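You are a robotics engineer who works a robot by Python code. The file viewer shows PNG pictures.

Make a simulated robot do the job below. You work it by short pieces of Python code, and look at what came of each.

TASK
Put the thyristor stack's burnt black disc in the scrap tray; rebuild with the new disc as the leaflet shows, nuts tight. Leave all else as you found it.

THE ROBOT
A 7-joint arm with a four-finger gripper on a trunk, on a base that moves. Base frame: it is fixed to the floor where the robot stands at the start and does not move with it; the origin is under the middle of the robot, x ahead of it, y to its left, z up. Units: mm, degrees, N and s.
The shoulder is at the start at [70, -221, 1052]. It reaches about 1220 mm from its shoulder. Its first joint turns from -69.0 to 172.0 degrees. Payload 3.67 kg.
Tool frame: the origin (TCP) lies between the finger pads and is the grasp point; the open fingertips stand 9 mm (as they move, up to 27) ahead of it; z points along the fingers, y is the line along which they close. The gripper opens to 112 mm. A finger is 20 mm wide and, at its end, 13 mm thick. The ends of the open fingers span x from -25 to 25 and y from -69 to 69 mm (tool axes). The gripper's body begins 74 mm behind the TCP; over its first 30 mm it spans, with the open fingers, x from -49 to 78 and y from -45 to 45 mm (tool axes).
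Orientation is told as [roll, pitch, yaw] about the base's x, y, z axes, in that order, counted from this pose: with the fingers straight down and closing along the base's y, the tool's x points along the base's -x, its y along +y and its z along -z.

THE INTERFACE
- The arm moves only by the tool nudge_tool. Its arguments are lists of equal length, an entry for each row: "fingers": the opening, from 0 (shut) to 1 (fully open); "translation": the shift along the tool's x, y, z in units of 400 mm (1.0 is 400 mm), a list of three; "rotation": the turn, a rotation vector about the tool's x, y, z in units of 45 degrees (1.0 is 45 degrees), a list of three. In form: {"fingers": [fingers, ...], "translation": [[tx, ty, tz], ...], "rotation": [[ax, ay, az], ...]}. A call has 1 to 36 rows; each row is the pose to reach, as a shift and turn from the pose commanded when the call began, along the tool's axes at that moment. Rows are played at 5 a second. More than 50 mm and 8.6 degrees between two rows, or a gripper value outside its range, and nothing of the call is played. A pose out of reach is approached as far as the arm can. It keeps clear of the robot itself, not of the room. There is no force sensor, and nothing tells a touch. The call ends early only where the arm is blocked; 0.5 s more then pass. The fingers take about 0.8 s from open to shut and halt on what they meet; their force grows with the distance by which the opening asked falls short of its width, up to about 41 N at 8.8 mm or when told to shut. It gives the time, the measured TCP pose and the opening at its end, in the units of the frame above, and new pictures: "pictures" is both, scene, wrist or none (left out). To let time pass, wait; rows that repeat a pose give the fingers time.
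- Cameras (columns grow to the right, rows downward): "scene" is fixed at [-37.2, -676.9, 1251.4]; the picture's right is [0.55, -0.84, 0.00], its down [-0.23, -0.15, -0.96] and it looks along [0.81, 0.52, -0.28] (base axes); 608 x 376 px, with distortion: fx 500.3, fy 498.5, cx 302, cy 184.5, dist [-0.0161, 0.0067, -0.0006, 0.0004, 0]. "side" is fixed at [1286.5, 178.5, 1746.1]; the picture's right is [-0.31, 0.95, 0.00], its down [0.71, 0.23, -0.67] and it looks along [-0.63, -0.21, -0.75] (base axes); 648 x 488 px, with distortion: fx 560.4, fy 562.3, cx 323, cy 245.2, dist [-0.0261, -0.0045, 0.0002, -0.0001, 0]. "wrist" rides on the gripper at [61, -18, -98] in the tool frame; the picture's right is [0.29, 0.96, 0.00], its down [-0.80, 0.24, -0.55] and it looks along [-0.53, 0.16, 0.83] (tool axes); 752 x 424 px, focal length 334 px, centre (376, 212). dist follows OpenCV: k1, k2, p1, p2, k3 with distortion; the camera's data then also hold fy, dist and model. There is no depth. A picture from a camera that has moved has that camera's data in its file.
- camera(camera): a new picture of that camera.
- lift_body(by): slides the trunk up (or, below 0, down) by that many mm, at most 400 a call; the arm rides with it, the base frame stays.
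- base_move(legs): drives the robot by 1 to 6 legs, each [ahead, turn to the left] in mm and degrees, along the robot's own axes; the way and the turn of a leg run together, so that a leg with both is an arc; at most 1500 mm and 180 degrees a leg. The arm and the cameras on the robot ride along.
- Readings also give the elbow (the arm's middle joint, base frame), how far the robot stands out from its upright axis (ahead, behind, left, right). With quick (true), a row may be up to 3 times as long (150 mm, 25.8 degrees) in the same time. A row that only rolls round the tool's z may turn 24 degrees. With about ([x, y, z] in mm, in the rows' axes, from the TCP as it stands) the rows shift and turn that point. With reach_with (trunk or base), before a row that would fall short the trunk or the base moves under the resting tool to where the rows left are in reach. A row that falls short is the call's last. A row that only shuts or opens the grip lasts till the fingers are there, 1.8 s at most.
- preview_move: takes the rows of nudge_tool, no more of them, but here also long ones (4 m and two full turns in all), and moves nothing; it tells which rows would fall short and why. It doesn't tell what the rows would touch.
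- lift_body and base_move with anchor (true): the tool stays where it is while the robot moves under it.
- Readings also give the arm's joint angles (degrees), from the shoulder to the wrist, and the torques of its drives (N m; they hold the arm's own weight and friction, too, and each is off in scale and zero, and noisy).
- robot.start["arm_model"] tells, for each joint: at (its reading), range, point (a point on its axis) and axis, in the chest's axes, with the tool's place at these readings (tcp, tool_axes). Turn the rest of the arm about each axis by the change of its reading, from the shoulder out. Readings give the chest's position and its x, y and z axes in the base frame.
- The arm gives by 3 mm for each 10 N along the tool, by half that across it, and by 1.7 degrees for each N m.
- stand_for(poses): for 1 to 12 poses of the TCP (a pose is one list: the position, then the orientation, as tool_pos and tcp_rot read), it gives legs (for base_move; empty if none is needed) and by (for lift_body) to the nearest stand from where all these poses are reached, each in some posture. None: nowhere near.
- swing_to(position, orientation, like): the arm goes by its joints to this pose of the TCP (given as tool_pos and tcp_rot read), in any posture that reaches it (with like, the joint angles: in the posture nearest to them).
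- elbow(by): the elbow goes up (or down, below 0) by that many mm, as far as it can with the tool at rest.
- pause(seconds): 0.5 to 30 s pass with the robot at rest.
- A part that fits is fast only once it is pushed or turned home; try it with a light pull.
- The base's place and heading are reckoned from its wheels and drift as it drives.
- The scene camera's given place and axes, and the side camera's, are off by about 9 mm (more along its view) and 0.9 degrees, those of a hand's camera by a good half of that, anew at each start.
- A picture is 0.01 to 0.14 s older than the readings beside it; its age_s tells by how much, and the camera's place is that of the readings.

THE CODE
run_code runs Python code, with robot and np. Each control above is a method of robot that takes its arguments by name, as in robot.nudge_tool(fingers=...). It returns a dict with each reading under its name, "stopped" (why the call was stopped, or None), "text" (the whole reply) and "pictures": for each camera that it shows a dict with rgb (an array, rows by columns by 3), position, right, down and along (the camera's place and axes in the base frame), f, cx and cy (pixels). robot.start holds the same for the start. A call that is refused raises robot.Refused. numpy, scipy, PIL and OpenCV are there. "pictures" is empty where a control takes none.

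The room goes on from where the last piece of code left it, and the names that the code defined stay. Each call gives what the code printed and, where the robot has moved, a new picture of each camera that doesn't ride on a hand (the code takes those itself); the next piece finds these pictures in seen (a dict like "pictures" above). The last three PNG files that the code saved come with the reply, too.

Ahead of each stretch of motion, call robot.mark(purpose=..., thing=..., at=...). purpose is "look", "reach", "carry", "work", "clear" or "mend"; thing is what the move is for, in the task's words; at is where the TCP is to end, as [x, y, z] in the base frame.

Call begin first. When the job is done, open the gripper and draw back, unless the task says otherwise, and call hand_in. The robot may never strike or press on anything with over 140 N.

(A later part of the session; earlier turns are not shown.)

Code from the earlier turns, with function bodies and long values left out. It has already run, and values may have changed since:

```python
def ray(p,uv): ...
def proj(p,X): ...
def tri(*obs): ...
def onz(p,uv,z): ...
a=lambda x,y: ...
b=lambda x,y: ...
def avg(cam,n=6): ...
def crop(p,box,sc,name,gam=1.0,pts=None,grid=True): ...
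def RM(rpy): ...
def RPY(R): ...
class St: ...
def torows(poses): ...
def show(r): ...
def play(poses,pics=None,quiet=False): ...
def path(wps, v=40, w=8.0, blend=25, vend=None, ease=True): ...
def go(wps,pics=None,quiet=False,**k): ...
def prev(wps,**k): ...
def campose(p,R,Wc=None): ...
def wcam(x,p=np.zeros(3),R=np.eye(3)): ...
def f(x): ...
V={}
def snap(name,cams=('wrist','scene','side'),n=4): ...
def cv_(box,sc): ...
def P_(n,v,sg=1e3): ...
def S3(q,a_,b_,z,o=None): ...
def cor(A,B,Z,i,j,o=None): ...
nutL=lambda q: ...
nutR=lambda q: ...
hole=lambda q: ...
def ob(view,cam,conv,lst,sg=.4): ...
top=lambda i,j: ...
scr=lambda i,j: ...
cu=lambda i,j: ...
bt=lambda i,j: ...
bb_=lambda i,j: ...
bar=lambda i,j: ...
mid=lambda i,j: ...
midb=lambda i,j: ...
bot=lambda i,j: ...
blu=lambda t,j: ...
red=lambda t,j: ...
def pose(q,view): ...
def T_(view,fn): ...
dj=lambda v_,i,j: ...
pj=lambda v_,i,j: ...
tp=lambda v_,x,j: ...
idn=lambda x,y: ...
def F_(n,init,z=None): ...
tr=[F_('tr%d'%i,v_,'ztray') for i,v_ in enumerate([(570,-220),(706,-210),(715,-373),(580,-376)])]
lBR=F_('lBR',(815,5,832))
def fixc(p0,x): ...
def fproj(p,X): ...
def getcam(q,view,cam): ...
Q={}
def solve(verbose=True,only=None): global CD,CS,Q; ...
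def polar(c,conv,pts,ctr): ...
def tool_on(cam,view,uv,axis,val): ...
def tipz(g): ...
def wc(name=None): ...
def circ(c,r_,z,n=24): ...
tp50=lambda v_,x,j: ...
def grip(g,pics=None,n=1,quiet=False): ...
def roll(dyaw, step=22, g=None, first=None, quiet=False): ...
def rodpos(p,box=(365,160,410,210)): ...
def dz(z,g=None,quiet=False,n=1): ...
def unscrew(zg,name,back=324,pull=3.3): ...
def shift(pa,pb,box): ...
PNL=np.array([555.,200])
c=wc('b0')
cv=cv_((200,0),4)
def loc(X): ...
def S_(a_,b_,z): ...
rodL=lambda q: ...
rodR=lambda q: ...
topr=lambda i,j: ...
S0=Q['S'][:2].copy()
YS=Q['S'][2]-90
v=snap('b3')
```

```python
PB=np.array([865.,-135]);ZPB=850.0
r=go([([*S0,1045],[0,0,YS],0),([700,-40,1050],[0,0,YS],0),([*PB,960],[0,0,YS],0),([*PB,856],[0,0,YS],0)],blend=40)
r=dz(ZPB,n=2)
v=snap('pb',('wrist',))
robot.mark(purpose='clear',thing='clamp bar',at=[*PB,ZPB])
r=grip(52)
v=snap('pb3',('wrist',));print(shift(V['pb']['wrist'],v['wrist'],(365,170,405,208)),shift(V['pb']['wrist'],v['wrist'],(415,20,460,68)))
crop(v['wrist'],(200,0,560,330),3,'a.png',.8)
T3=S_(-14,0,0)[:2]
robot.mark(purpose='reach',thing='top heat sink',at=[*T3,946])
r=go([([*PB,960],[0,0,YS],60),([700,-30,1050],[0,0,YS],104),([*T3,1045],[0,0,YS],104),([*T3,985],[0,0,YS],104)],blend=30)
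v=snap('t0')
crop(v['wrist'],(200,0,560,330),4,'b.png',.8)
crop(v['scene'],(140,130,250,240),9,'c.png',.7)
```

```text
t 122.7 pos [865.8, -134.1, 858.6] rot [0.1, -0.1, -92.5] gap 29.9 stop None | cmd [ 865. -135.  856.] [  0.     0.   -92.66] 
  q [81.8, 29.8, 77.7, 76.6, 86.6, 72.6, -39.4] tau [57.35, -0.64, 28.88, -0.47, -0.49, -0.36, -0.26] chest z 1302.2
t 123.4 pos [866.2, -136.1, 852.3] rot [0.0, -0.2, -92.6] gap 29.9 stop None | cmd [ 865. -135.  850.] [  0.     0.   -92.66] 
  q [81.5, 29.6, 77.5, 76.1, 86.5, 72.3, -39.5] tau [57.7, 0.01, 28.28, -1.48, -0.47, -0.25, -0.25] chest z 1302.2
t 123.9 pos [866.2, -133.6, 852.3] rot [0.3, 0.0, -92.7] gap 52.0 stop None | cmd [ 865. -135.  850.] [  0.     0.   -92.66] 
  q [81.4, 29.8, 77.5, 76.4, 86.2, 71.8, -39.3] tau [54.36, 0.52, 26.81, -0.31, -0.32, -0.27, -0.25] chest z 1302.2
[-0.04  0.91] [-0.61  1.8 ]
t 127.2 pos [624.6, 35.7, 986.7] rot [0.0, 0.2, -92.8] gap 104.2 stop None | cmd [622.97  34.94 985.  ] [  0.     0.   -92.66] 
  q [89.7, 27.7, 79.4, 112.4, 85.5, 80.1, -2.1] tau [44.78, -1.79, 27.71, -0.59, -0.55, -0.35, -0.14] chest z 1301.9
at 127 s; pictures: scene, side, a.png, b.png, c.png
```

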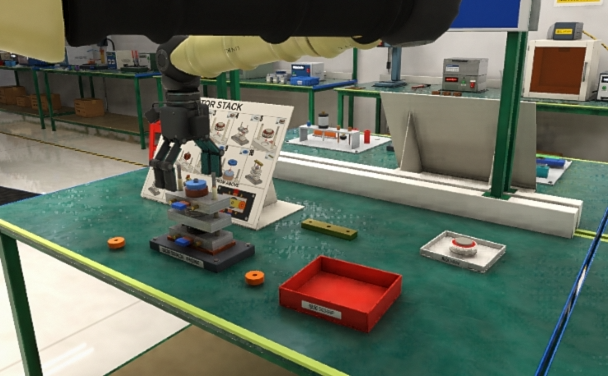

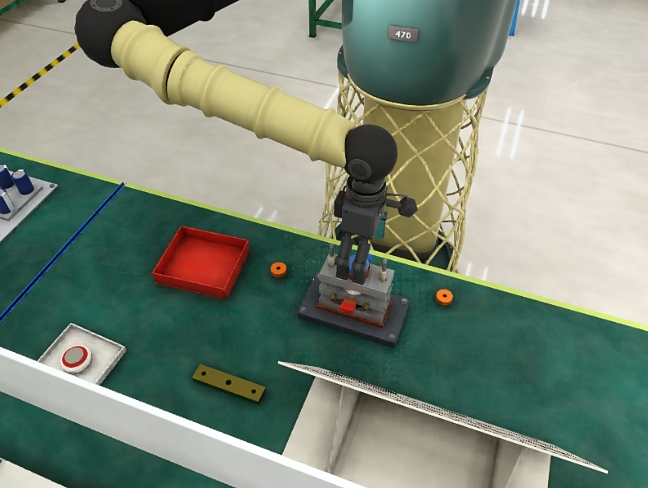

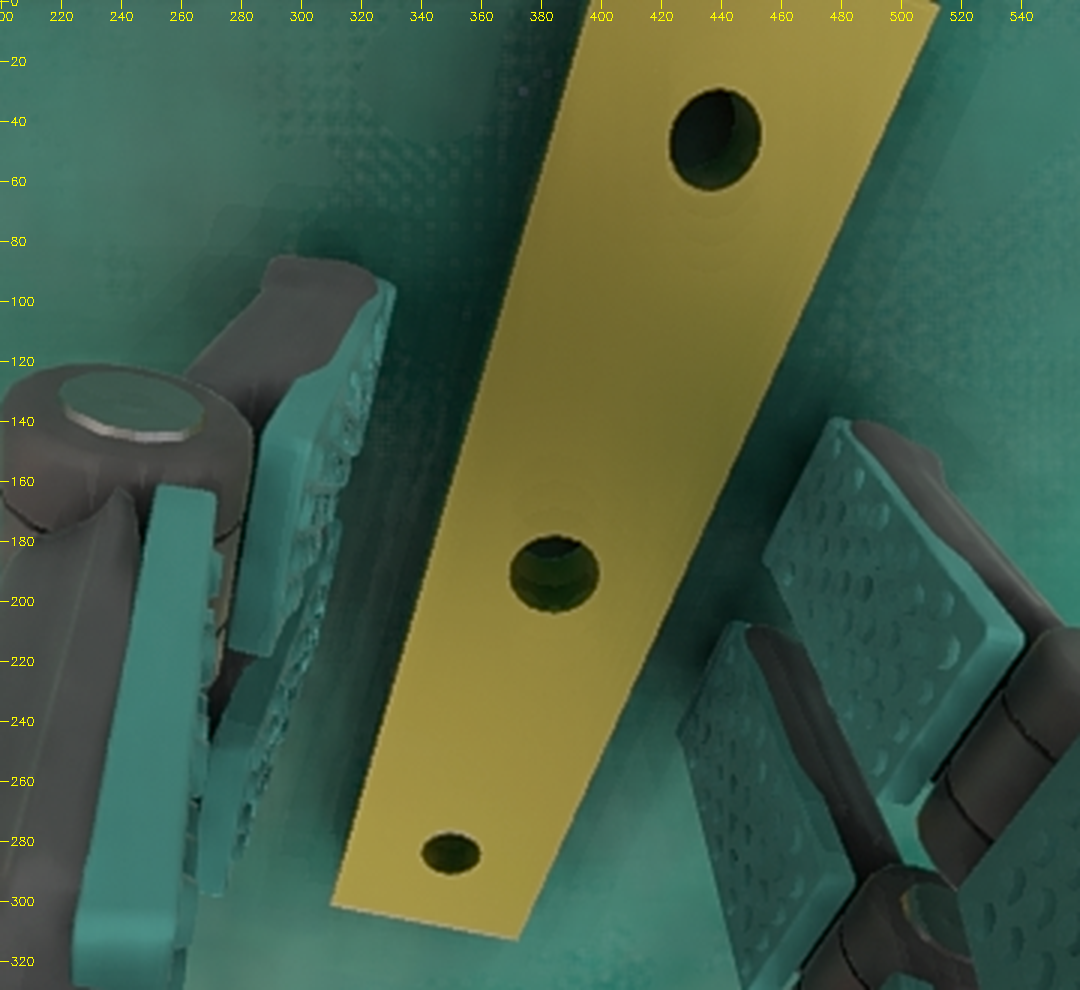

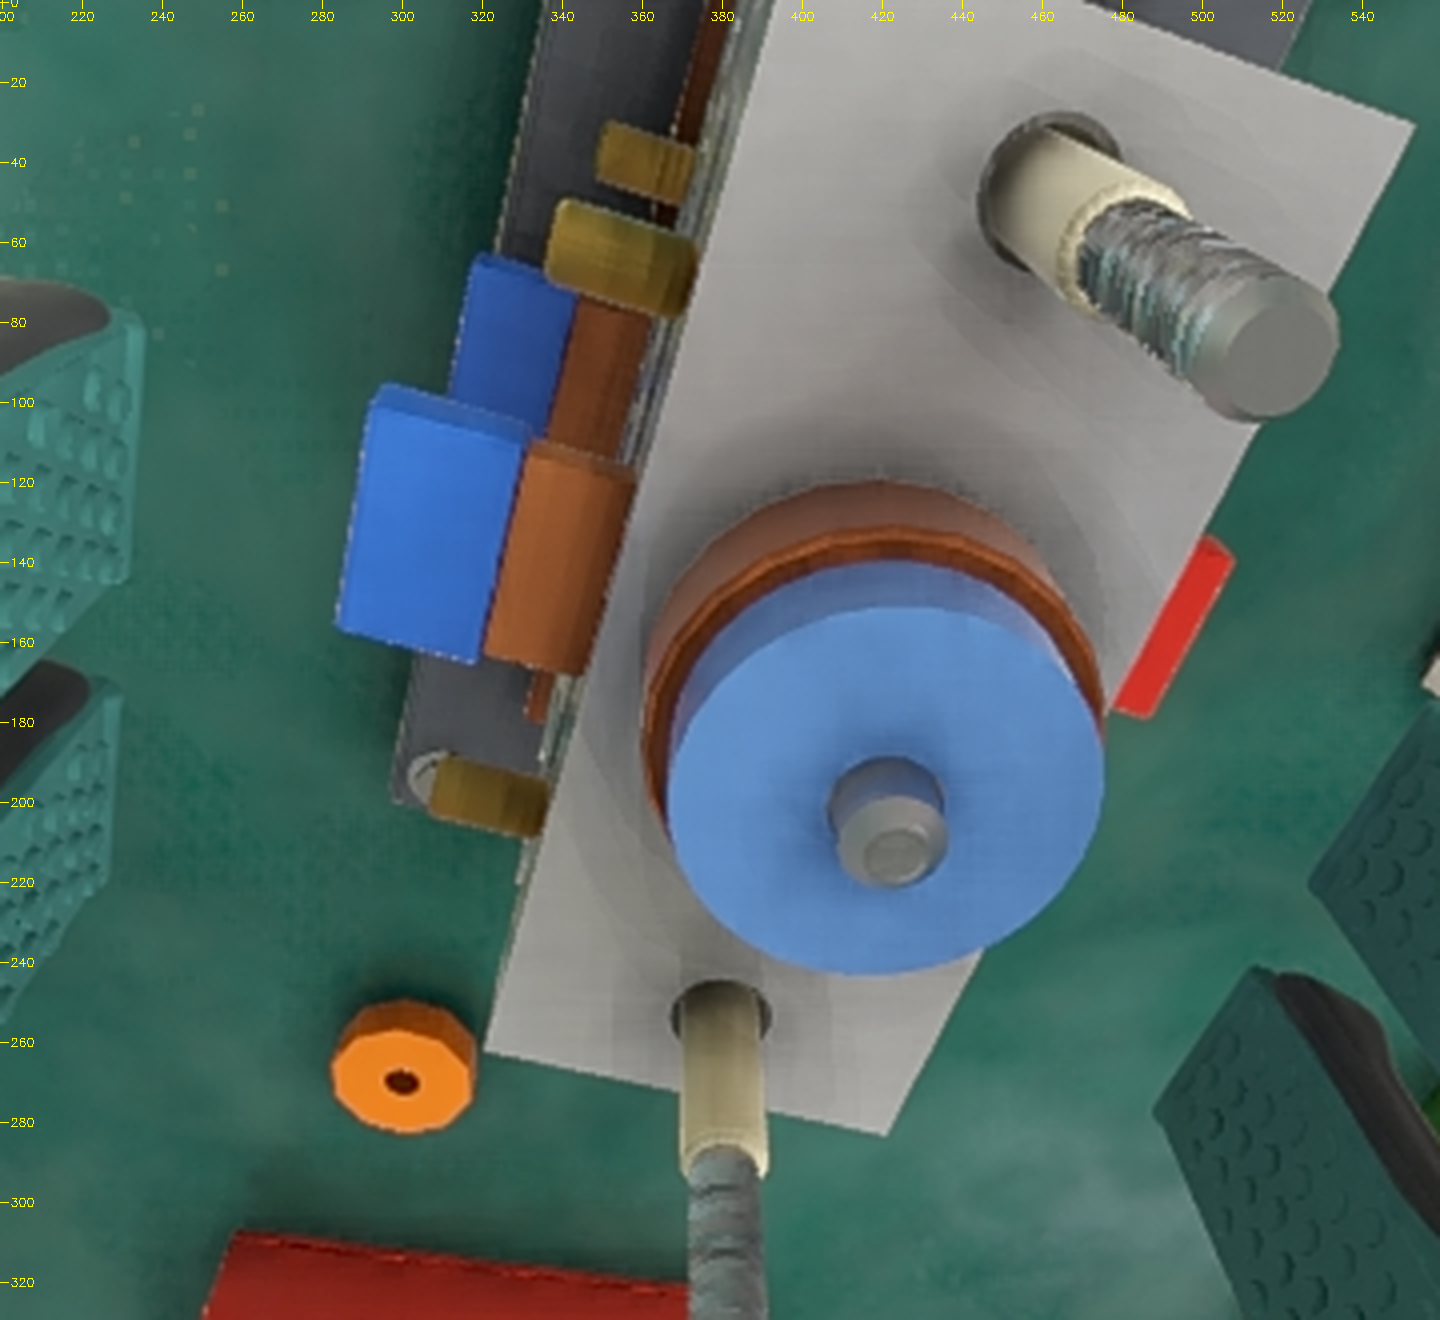

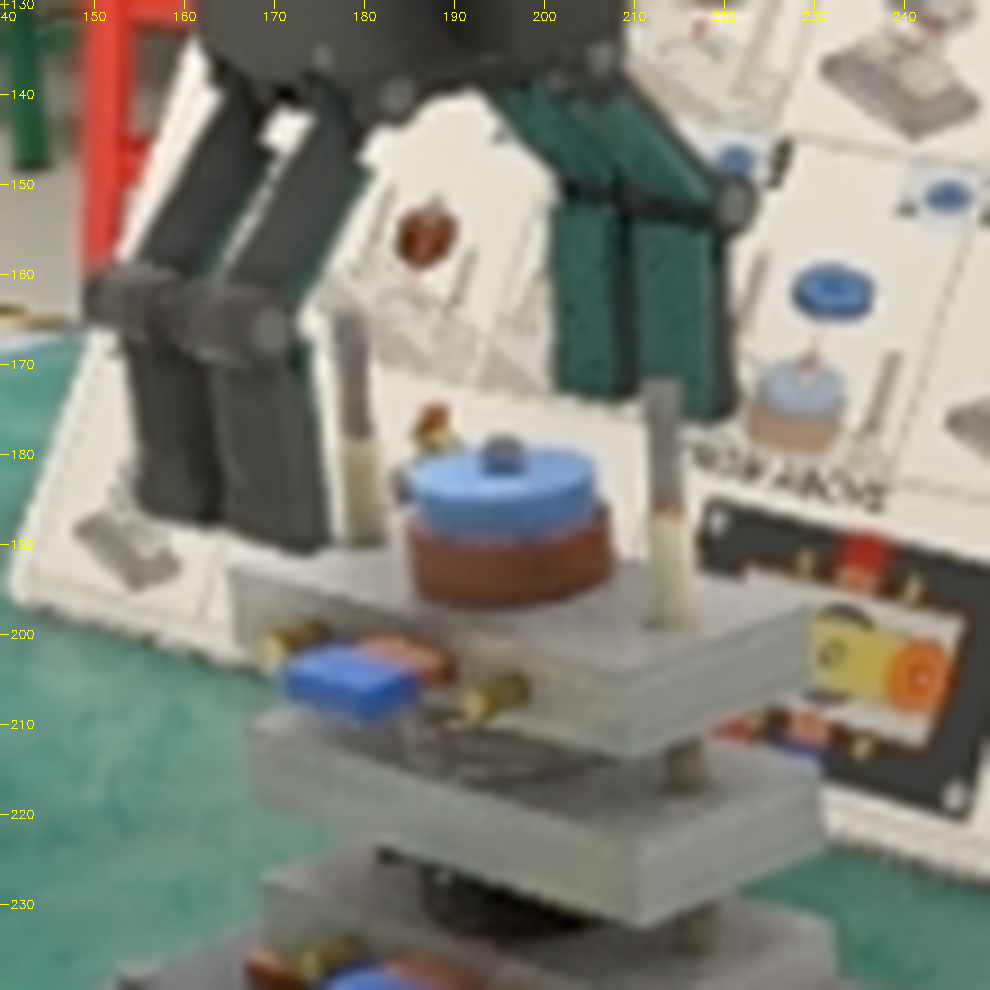

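```python
cv=cv_((200,0),4)
blur=lambda t,j:cor(t,'tw','zt3r',-1,j,'o3r');P_('zt3r',937);P_('zt2r',898.6)
ob('t0','wrist',cv,[(rodL,(1274,347)),(topr(1,1),(1415,126)),(topr(-1,-1),(484,1050)),(topr(1,-1),(887,1136)),(blur('t1',1),(371,405)),(blur('t1',-1),(336,627)),(blur('t0',-1),(476,663)),(blur('t0',1),(527,440)),(lambda q:np.r_[q['tr0'],q['zt']],(236,1230)),(cor('t1','tw','zt2r',1,1,'o2'),(1235,562)),(cor('t1','tw','zt2r',1,-1,'o2'),(1149,718))])
P_('e_t0',np.zeros(6),[.7,.7,.5,.13,.13,.1])
solve(only=['cw','S','zrod','z3r','zt3r','zt2r','t1','sa','o3r','o2','e_t0'])
c=wc('t0');print('hole dia',np.linalg.norm(onz(c,cv(671,1017),943)-onz(c,cv(772,1017),943)))
T3=S_(-(Q['t1']-Q['sa'])/2,0,0)[:2];YS=Q['S'][2]-90;print(T3,YS)
r=go([([*T3,946],[0,0,YS],102)],v=20)
v=snap('t1')
crop(v['wrist'],(180,0,620,380),3,'b.png',.8)
crop(v['scene'],(140,130,250,240),9,'c.png',.7)
```

```text
rms 0.8405212474792016 prior 37.02163962165939 it 1
  outlier ('n2', 'wrist') [444.7  75.1] [0.   1.75]
  outlier (None, 'side') [228 289] [-4.27  0.33]
  outlier ('t0', 'wrist') [292.25 100.75] [ 0.28 -1.4 ]
cw [-3.62 -4.02  9.25 -0.6  -0.17 -0.08] +- [0.27 0.22 1.11 0.06 0.07 0.08]
S [636.87  34.2   -2.63] +- [0.29 0.3  0.1 ]
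zrod 998.551 +- 1.11 ; z3r 943.151 +- 1.14 ; zt3r 936.64 +- 1.2 ; zt2r 899.109 +- 1.33 ; t1 55.978 +- 0.19 ; sa 28.027 +- 0.1 ; o3r [ 0.1  -0.16  0.03] +- [0.14 0.12 0.11]
o2 [-0.1  -0.27 -0.03] +- [0.16 0.21 0.18]
e_t0 [ 0.24  0.6   0.34 -0.    0.15 -0.11] +- [0.32 0.31 0.35 0.08 0.11 0.08]
hole dia 13.026597889048103
[622.91  34.84] -92.63175497640312
t 128.5 pos [623.3, 35.9, 948.0] rot [0.0, 0.2, -92.8] gap 101.5 stop None | cmd [622.91  34.84 946.  ] [  0.     0.   -92.63] 
  q [87.2, 27.4, 77.8, 111.5, 82.6, 78.3, -2.1] tau [46.76, -1.67, 28.2, 0.24, -0.53, -0.41, -0.2] chest z 1301.7
at 128 s; pictures: scene, side, b.png, c.png
```

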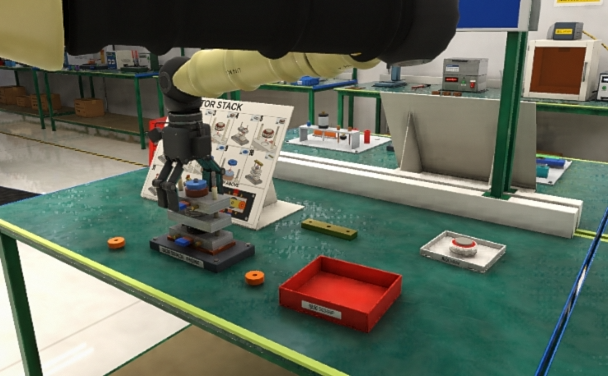

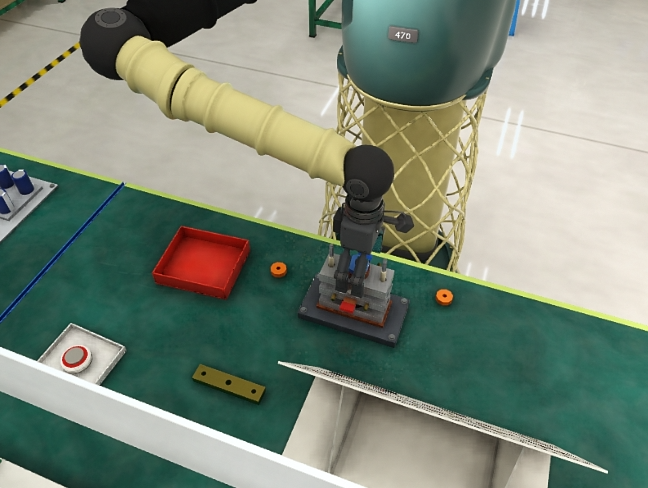

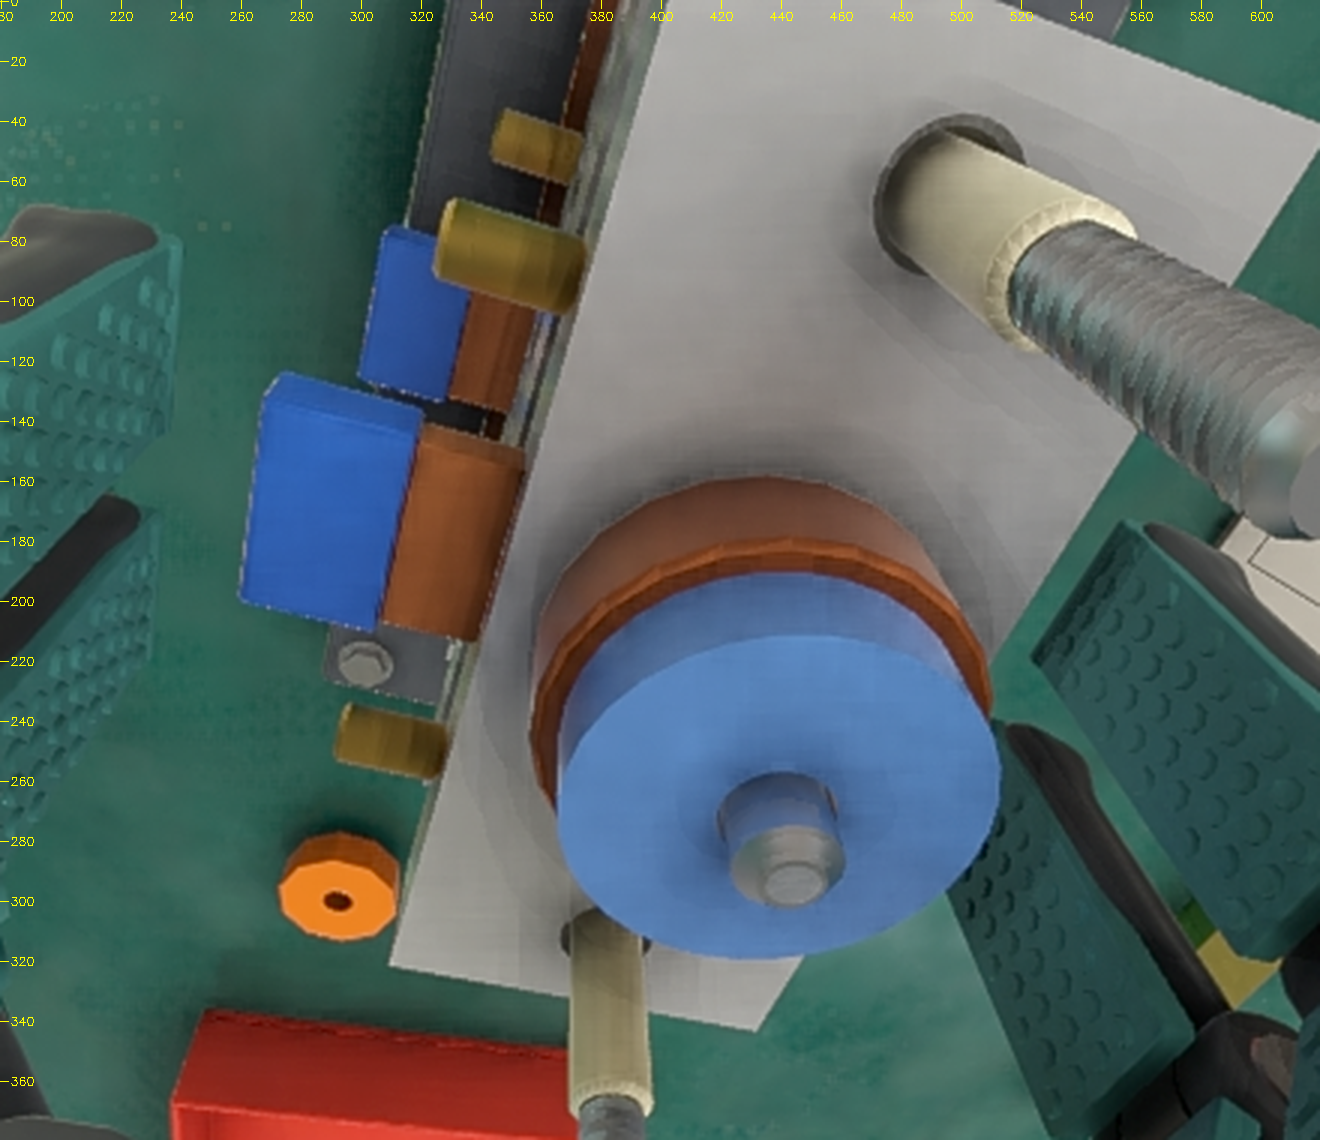

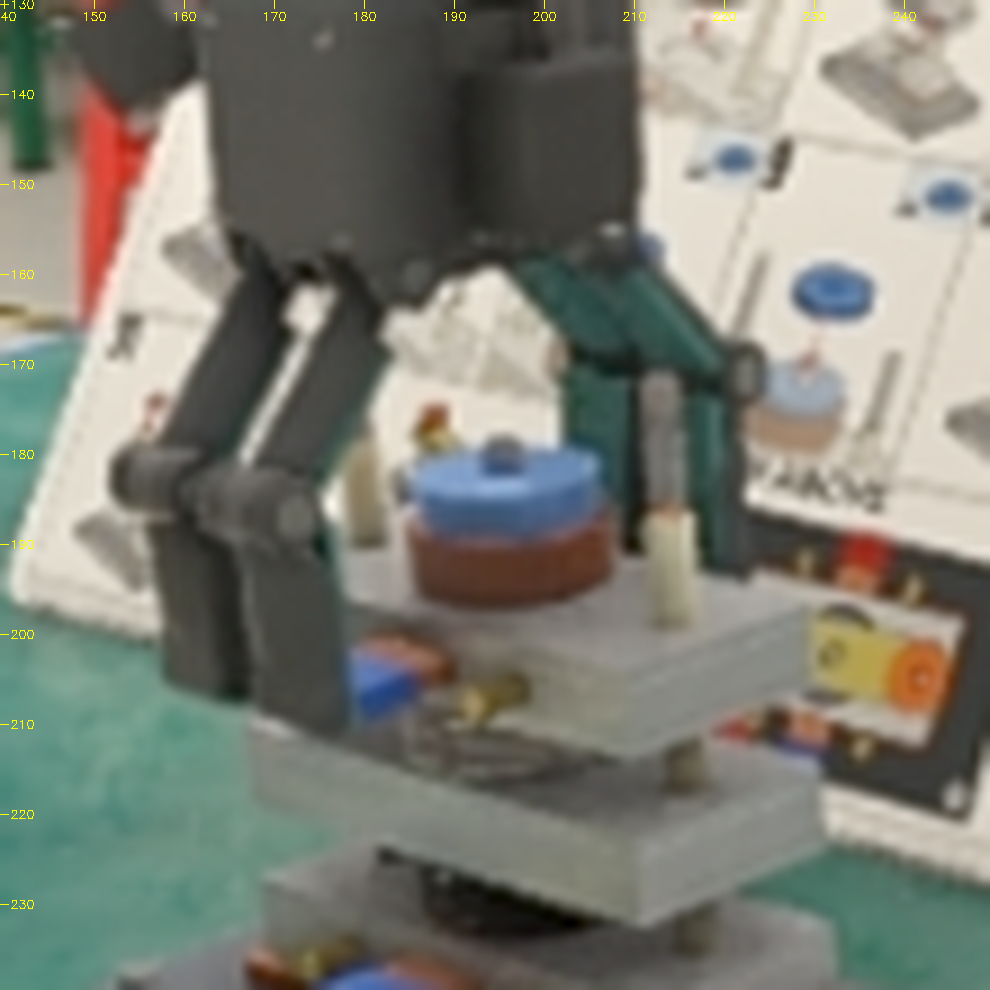

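```python
PT=np.array([672.,245]);
robot.mark(purpose='carry',thing='top heat sink with insulator and washers',at=[*PT,843])
r=grip(72);v=snap('t2')
crop(v['wrist'],(180,0,620,380),3,'a.png',.8)
if 80<r['finger_gap']<86:
    r=go([([*T3,958],[0,0,YS],72)],v=8)
    v=snap('t3')
    crop(v['wrist'],(180,0,620,380),3,'b.png',.8)
    crop(v['scene'],(140,130,250,240),9,'c.png',.7)
```

```text
t 129.0 pos [623.3, 36.4, 947.5] rot [0.2, 0.2, -92.8] gap 84.1 stop None | cmd [622.91  34.84 946.  ] [  0.     0.   -92.63] 
  q [87.2, 27.3, 77.7, 111.5, 82.4, 78.3, -2.0] tau [45.49, -3.1, 26.81, 3.3, 0.21, -0.34, -0.22] chest z 1301.4
t 130.1 pos [624.7, 35.5, 959.5] rot [-0.2, 0.0, -92.8] gap 84.1 stop None | cmd [622.91  34.84 958.  ] [  0.     0.   -92.63] 
  q [88.1, 27.5, 78.2, 111.7, 83.7, 78.8, -2.2] tau [49.07, -2.02, 30.63, -0.42, -0.53, -0.16, -0.27] chest z 1301.4
at 130 s; pictures: scene, side, a.png, b.png, c.png
```

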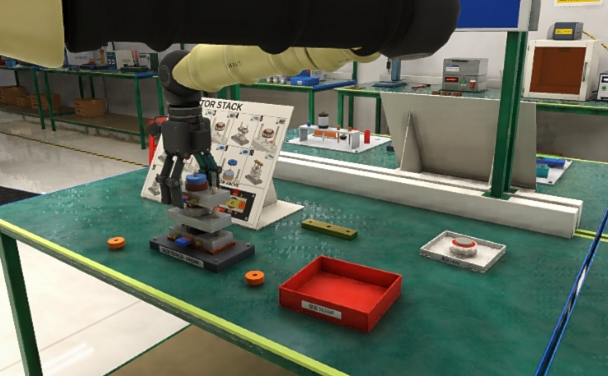

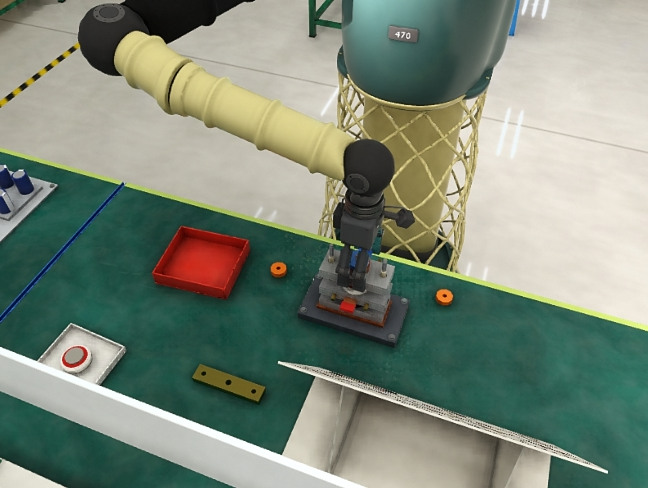

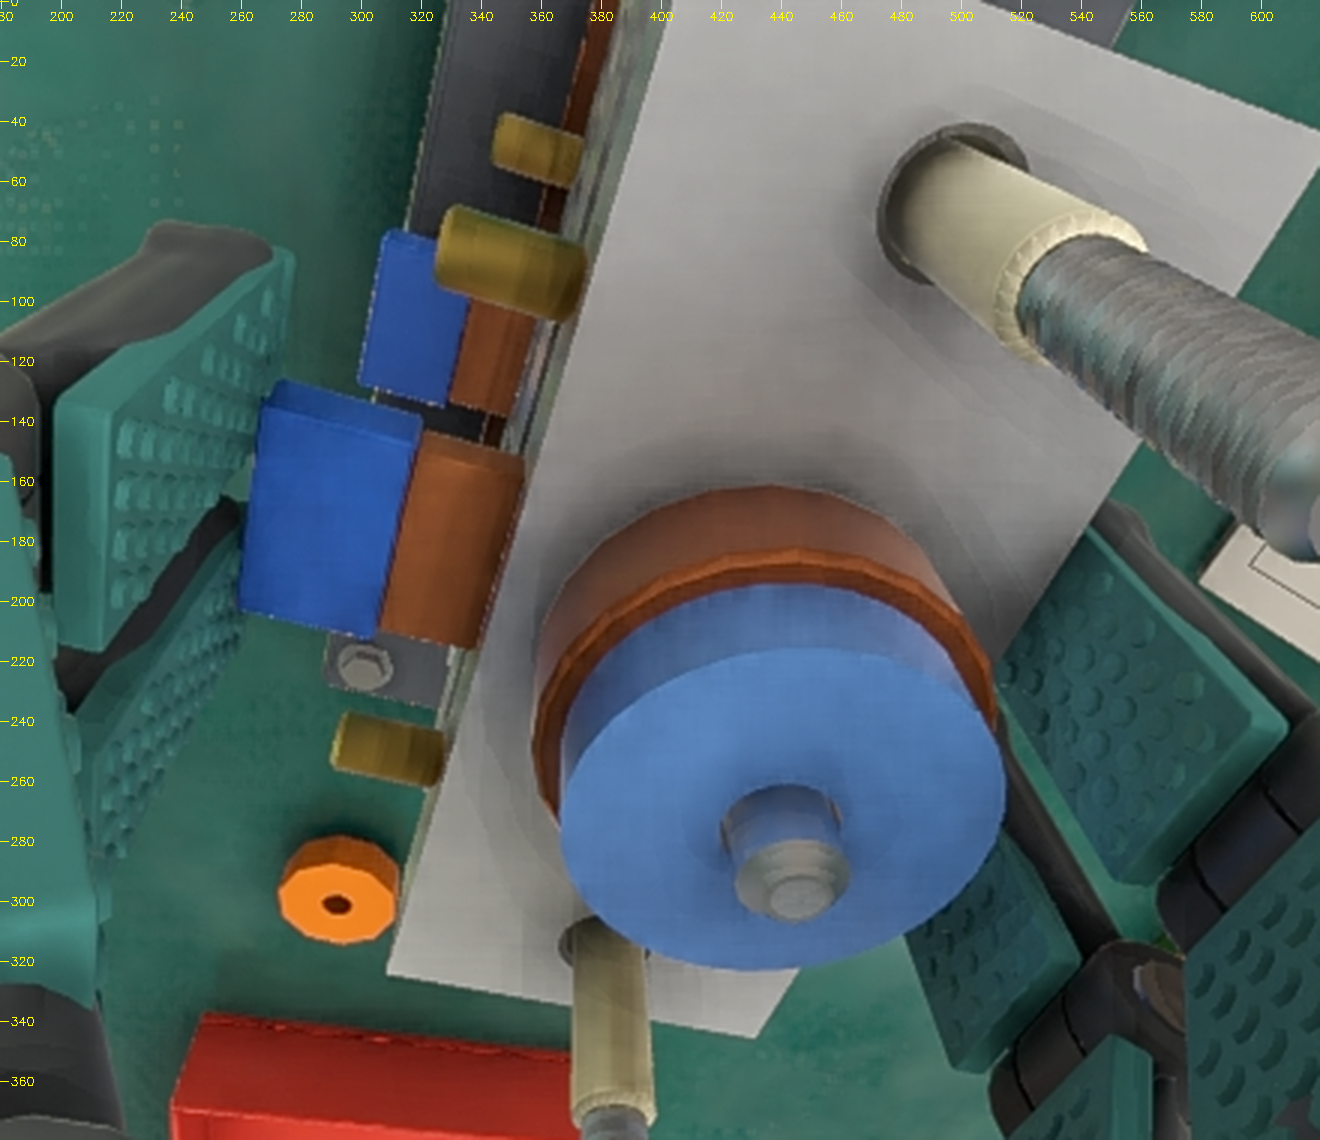

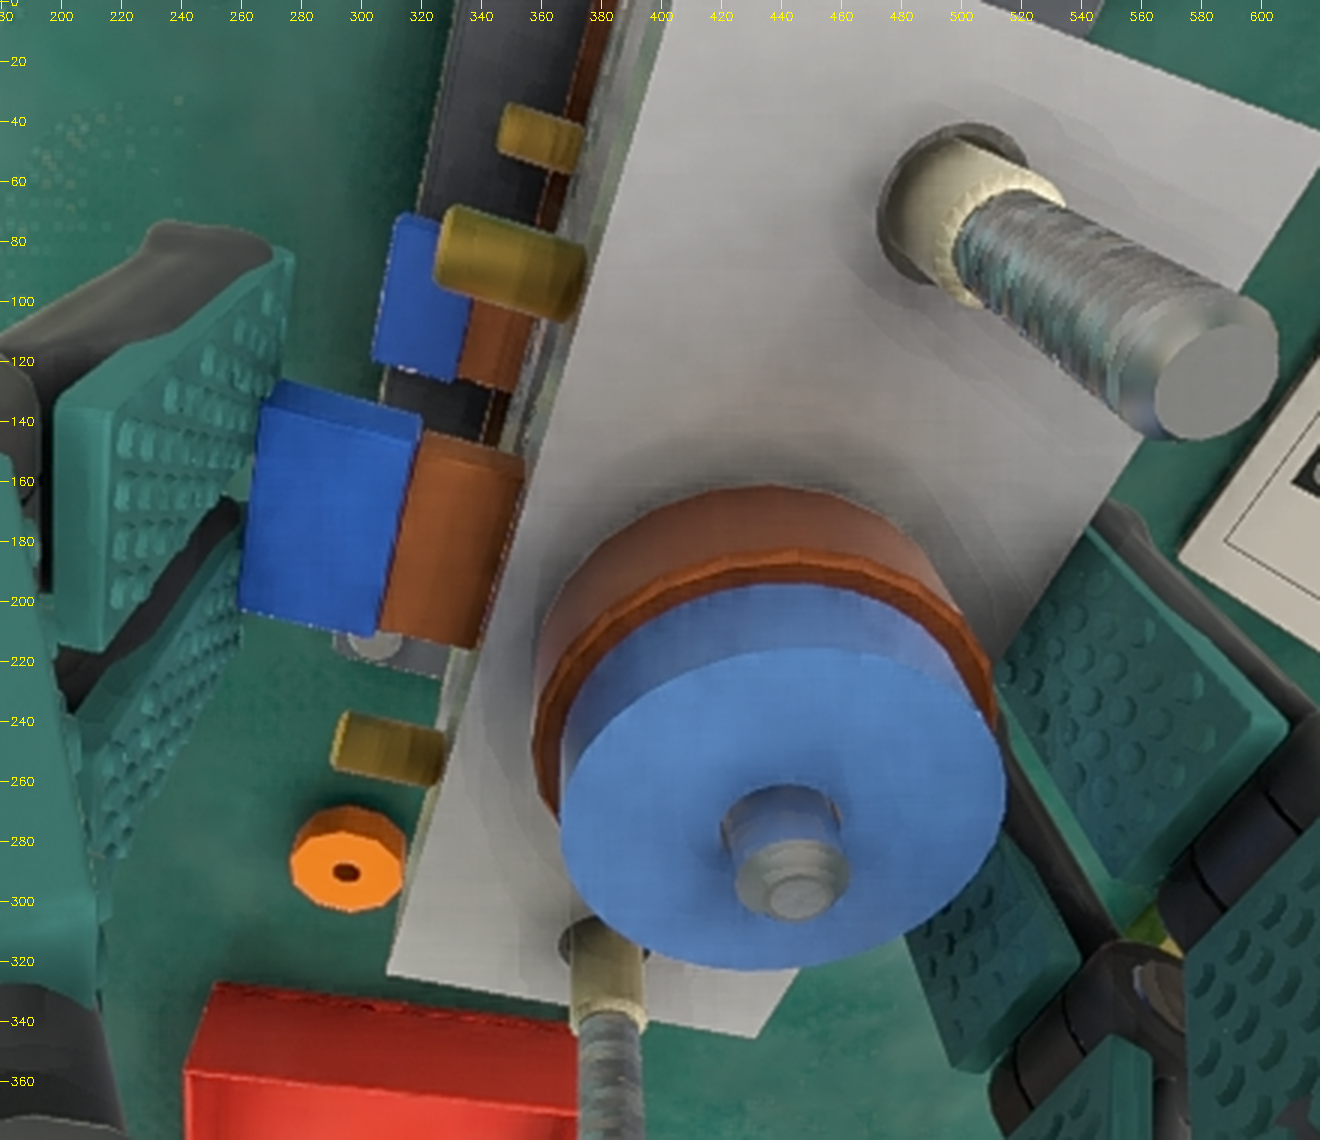

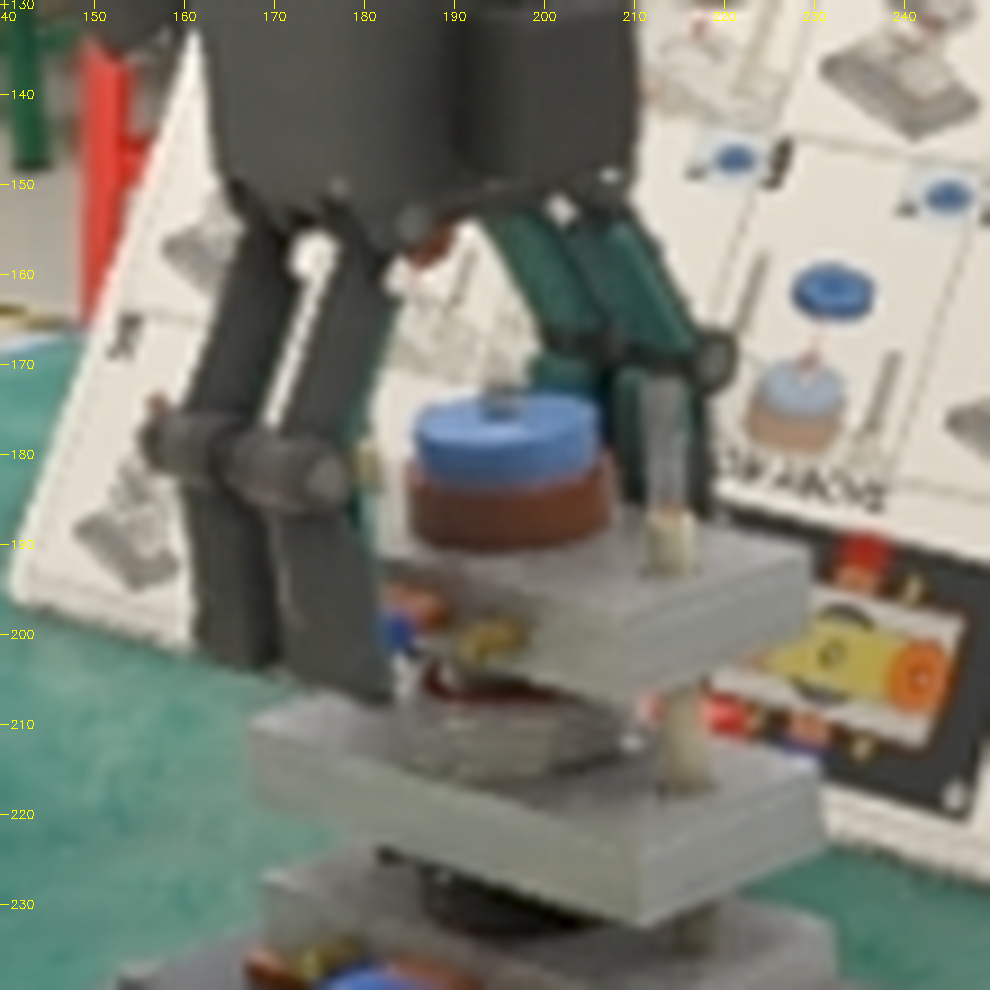

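```python
r=go([([*T3,1026],[0,0,YS],72)],v=20)
v=snap('t4')
crop(v['wrist'],(180,0,620,380),3,'a.png',.8)
crop(v['scene'],(140,130,250,240),9,'b.png',.7)
cond=abs(r['tool_pos'][2]-1027.3)<3 and r['finger_gap']>82
if cond:
    r=go([([*T3,1042],[0,0,YS],72),([*(PT+[-5,-20]),1042],[0,0,YS],72),([*PT,900],[0,0,YS],72),([*PT,849],[0,0,YS],72)],v=32,blend=35)
    ZPT=842.6
    r=dz(ZPT,n=3)
    v=snap('pt');crop(v['wrist'],(180,0,620,380),3,'c.png',.8)
```

```text
t 131.8 pos [623.7, 34.9, 1027.8] rot [-0.3, 0.0, -92.8] gap 84.1 stop None | cmd [ 622.91   34.84 1026.  ] [  0.     0.   -92.63] 
  q [92.2, 28.2, 81.4, 113.2, 88.9, 82.2, -2.3] tau [50.03, -1.33, 31.71, -2.19, -0.51, -0.08, -0.14] chest z 1300.0
t 135.3 pos [674.0, 245.9, 851.1] rot [-0.3, 0.0, -92.8] gap 84.1 stop None | cmd [672. 245. 849.] [  0.     0.   -92.63] 
  q [80.3, 2.4, 75.5, 83.1, 82.0, 74.2, -4.2] tau [53.76, -3.63, 30.31, 1.41, -0.83, -0.39, -0.2] chest z 1303.2
t 136.1 pos [673.5, 245.3, 844.7] rot [-0.2, 0.0, -92.8] gap 84.1 stop None | cmd [672.  245.  842.6] [  0.     0.   -92.63] 
  q [80.0, 2.3, 75.3, 82.9, 81.8, 73.9, -4.2] tau [53.17, -3.67, 30.56, 0.89, -0.65, -0.33, -0.3] chest z 1303.1
at 136 s; pictures: scene, side, a.png, b.png, c.png
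```

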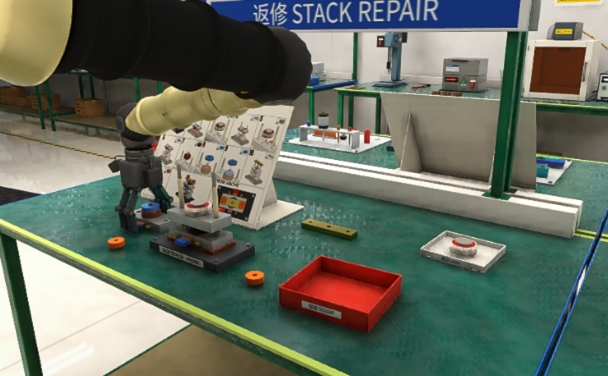

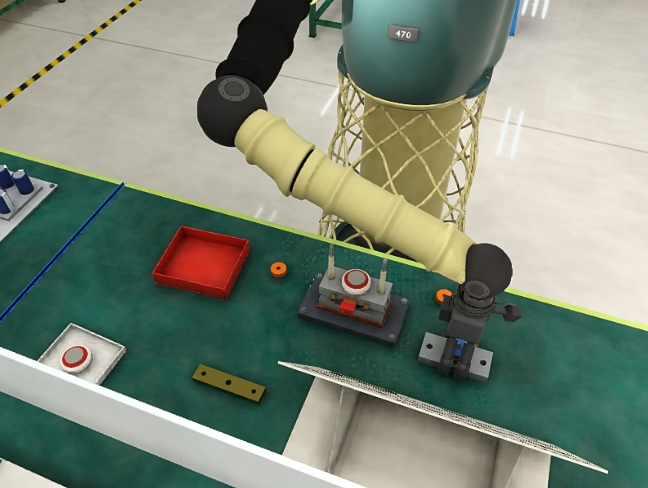

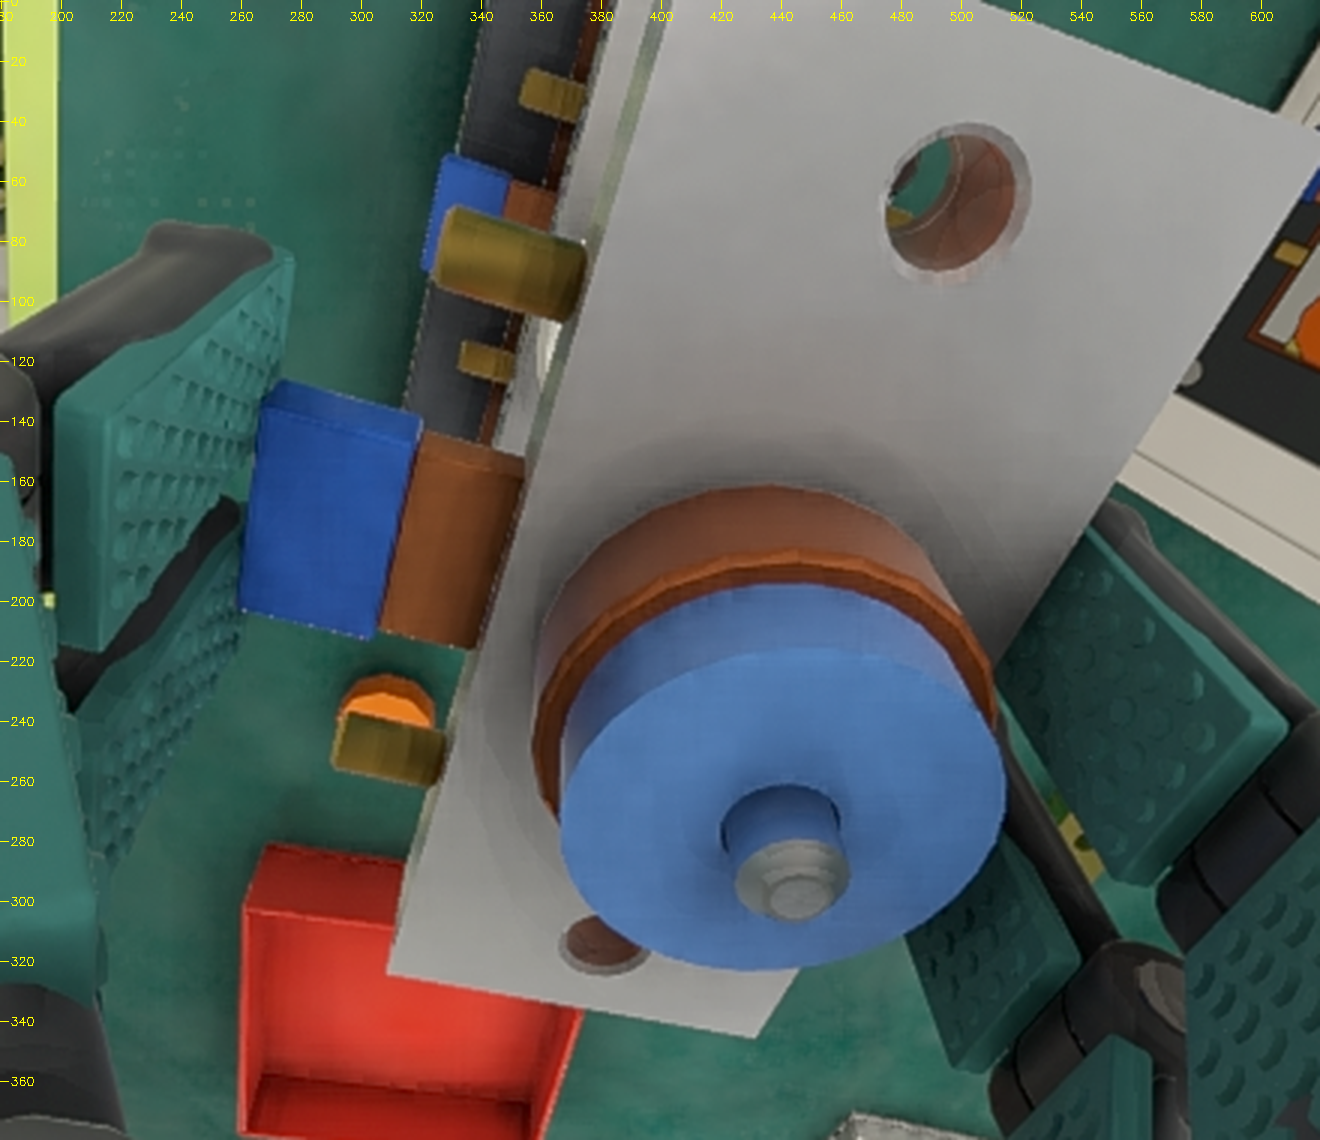

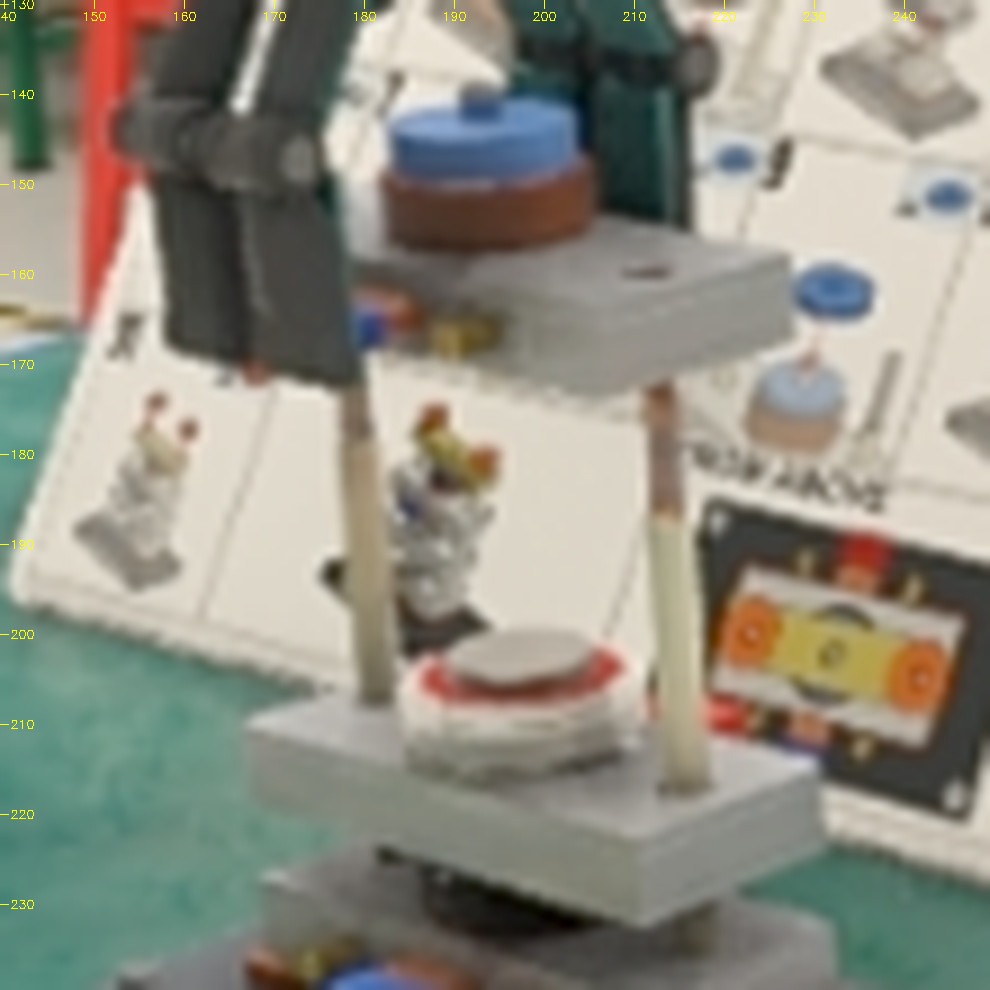

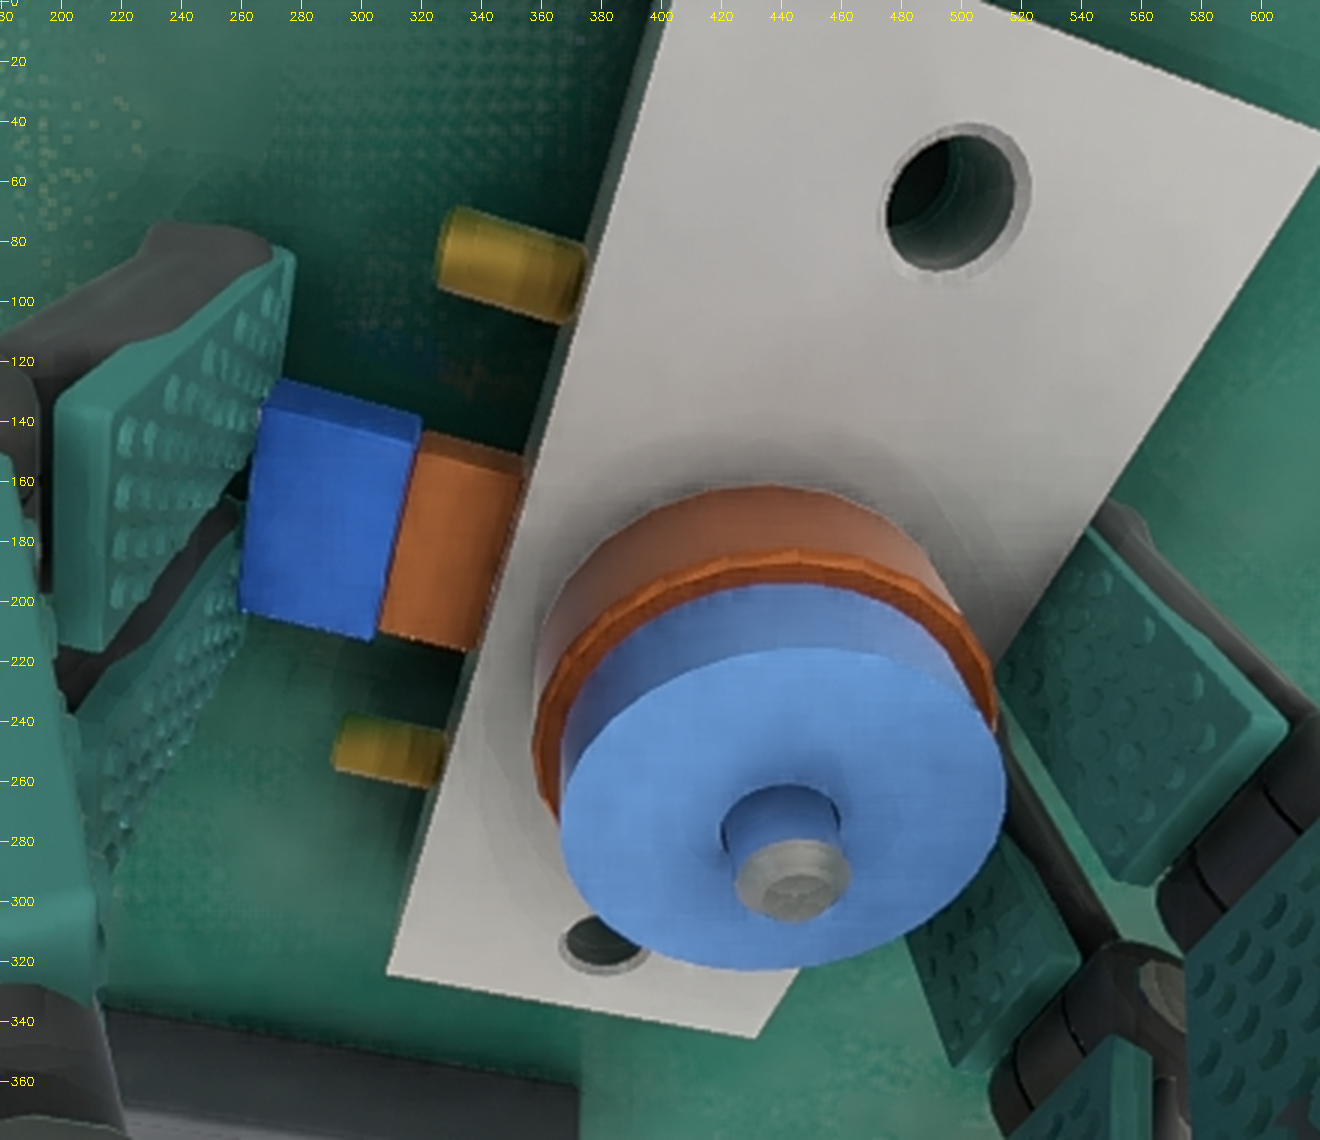

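```python
ZPT=841.2
r=dz(ZPT)
robot.mark(purpose='clear',thing='top heat sink',at=[*PT,ZPT])
r=grip(102)
v=snap('pt3',('wrist',));print(shift(V['pt']['wrist'],v['wrist'],(465,32,530,100)),shift(V['pt']['wrist'],v['wrist'],(410,250,475,315)))
crop(v['wrist'],(180,0,620,380),3,'a.png',.8)
T2=S_(14,0,0)[:2]
robot.mark(purpose='reach',thing='middle heat sink',at=[*T2,910])
r=go([([*PT,920],[0,0,YS],102),([668,215,1040],[0,0,YS],102),([*T2,1040],[0,0,YS],102),([*T2,950],[0,0,YS],102)],blend=25)
v=snap('m0')
crop(v['wrist'],(160,0,560,380),3,'b.png',.8)
crop(v['scene'],(140,130,250,240),9,'c.png',.7)
```

```text
t 136.8 pos [672.8, 246.4, 844.8] rot [0.1, 0.1, -92.7] gap 84.1 stop None | cmd [672.  245.  841.2] [  0.     0.   -92.63] 
  q [80.1, 2.3, 75.1, 83.0, 81.5, 73.8, -4.0] tau [53.02, -4.39, 28.21, 0.87, -0.48, -0.31, -0.19] chest z 1303.2
t 137.3 pos [673.1, 246.4, 844.7] rot [0.1, 0.1, -92.7] gap 101.3 stop None | cmd [672.  245.  841.2] [  0.     0.   -92.63] 
  q [80.0, 2.3, 75.1, 83.0, 81.5, 73.7, -4.0] tau [49.7, -2.99, 26.87, 0.99, -0.41, -0.17, -0.22] chest z 1303.2
[-1.02  0.22] [-1.42  0.11]
t 140.6 pos [652.0, 34.3, 951.1] rot [0.1, 0.1, -92.8] gap 101.3 stop None | cmd [650.85  33.55 950.  ] [  0.     0.   -92.63] 
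  q [88.0, 26.9, 77.6, 108.1, 84.0, 77.8, -5.3] tau [47.49, -2.49, 27.69, -0.14, -0.57, -0.43, -0.17] chest z 1301.3
at 141 s; pictures: scene, side, a.png, b.png, c.png
```

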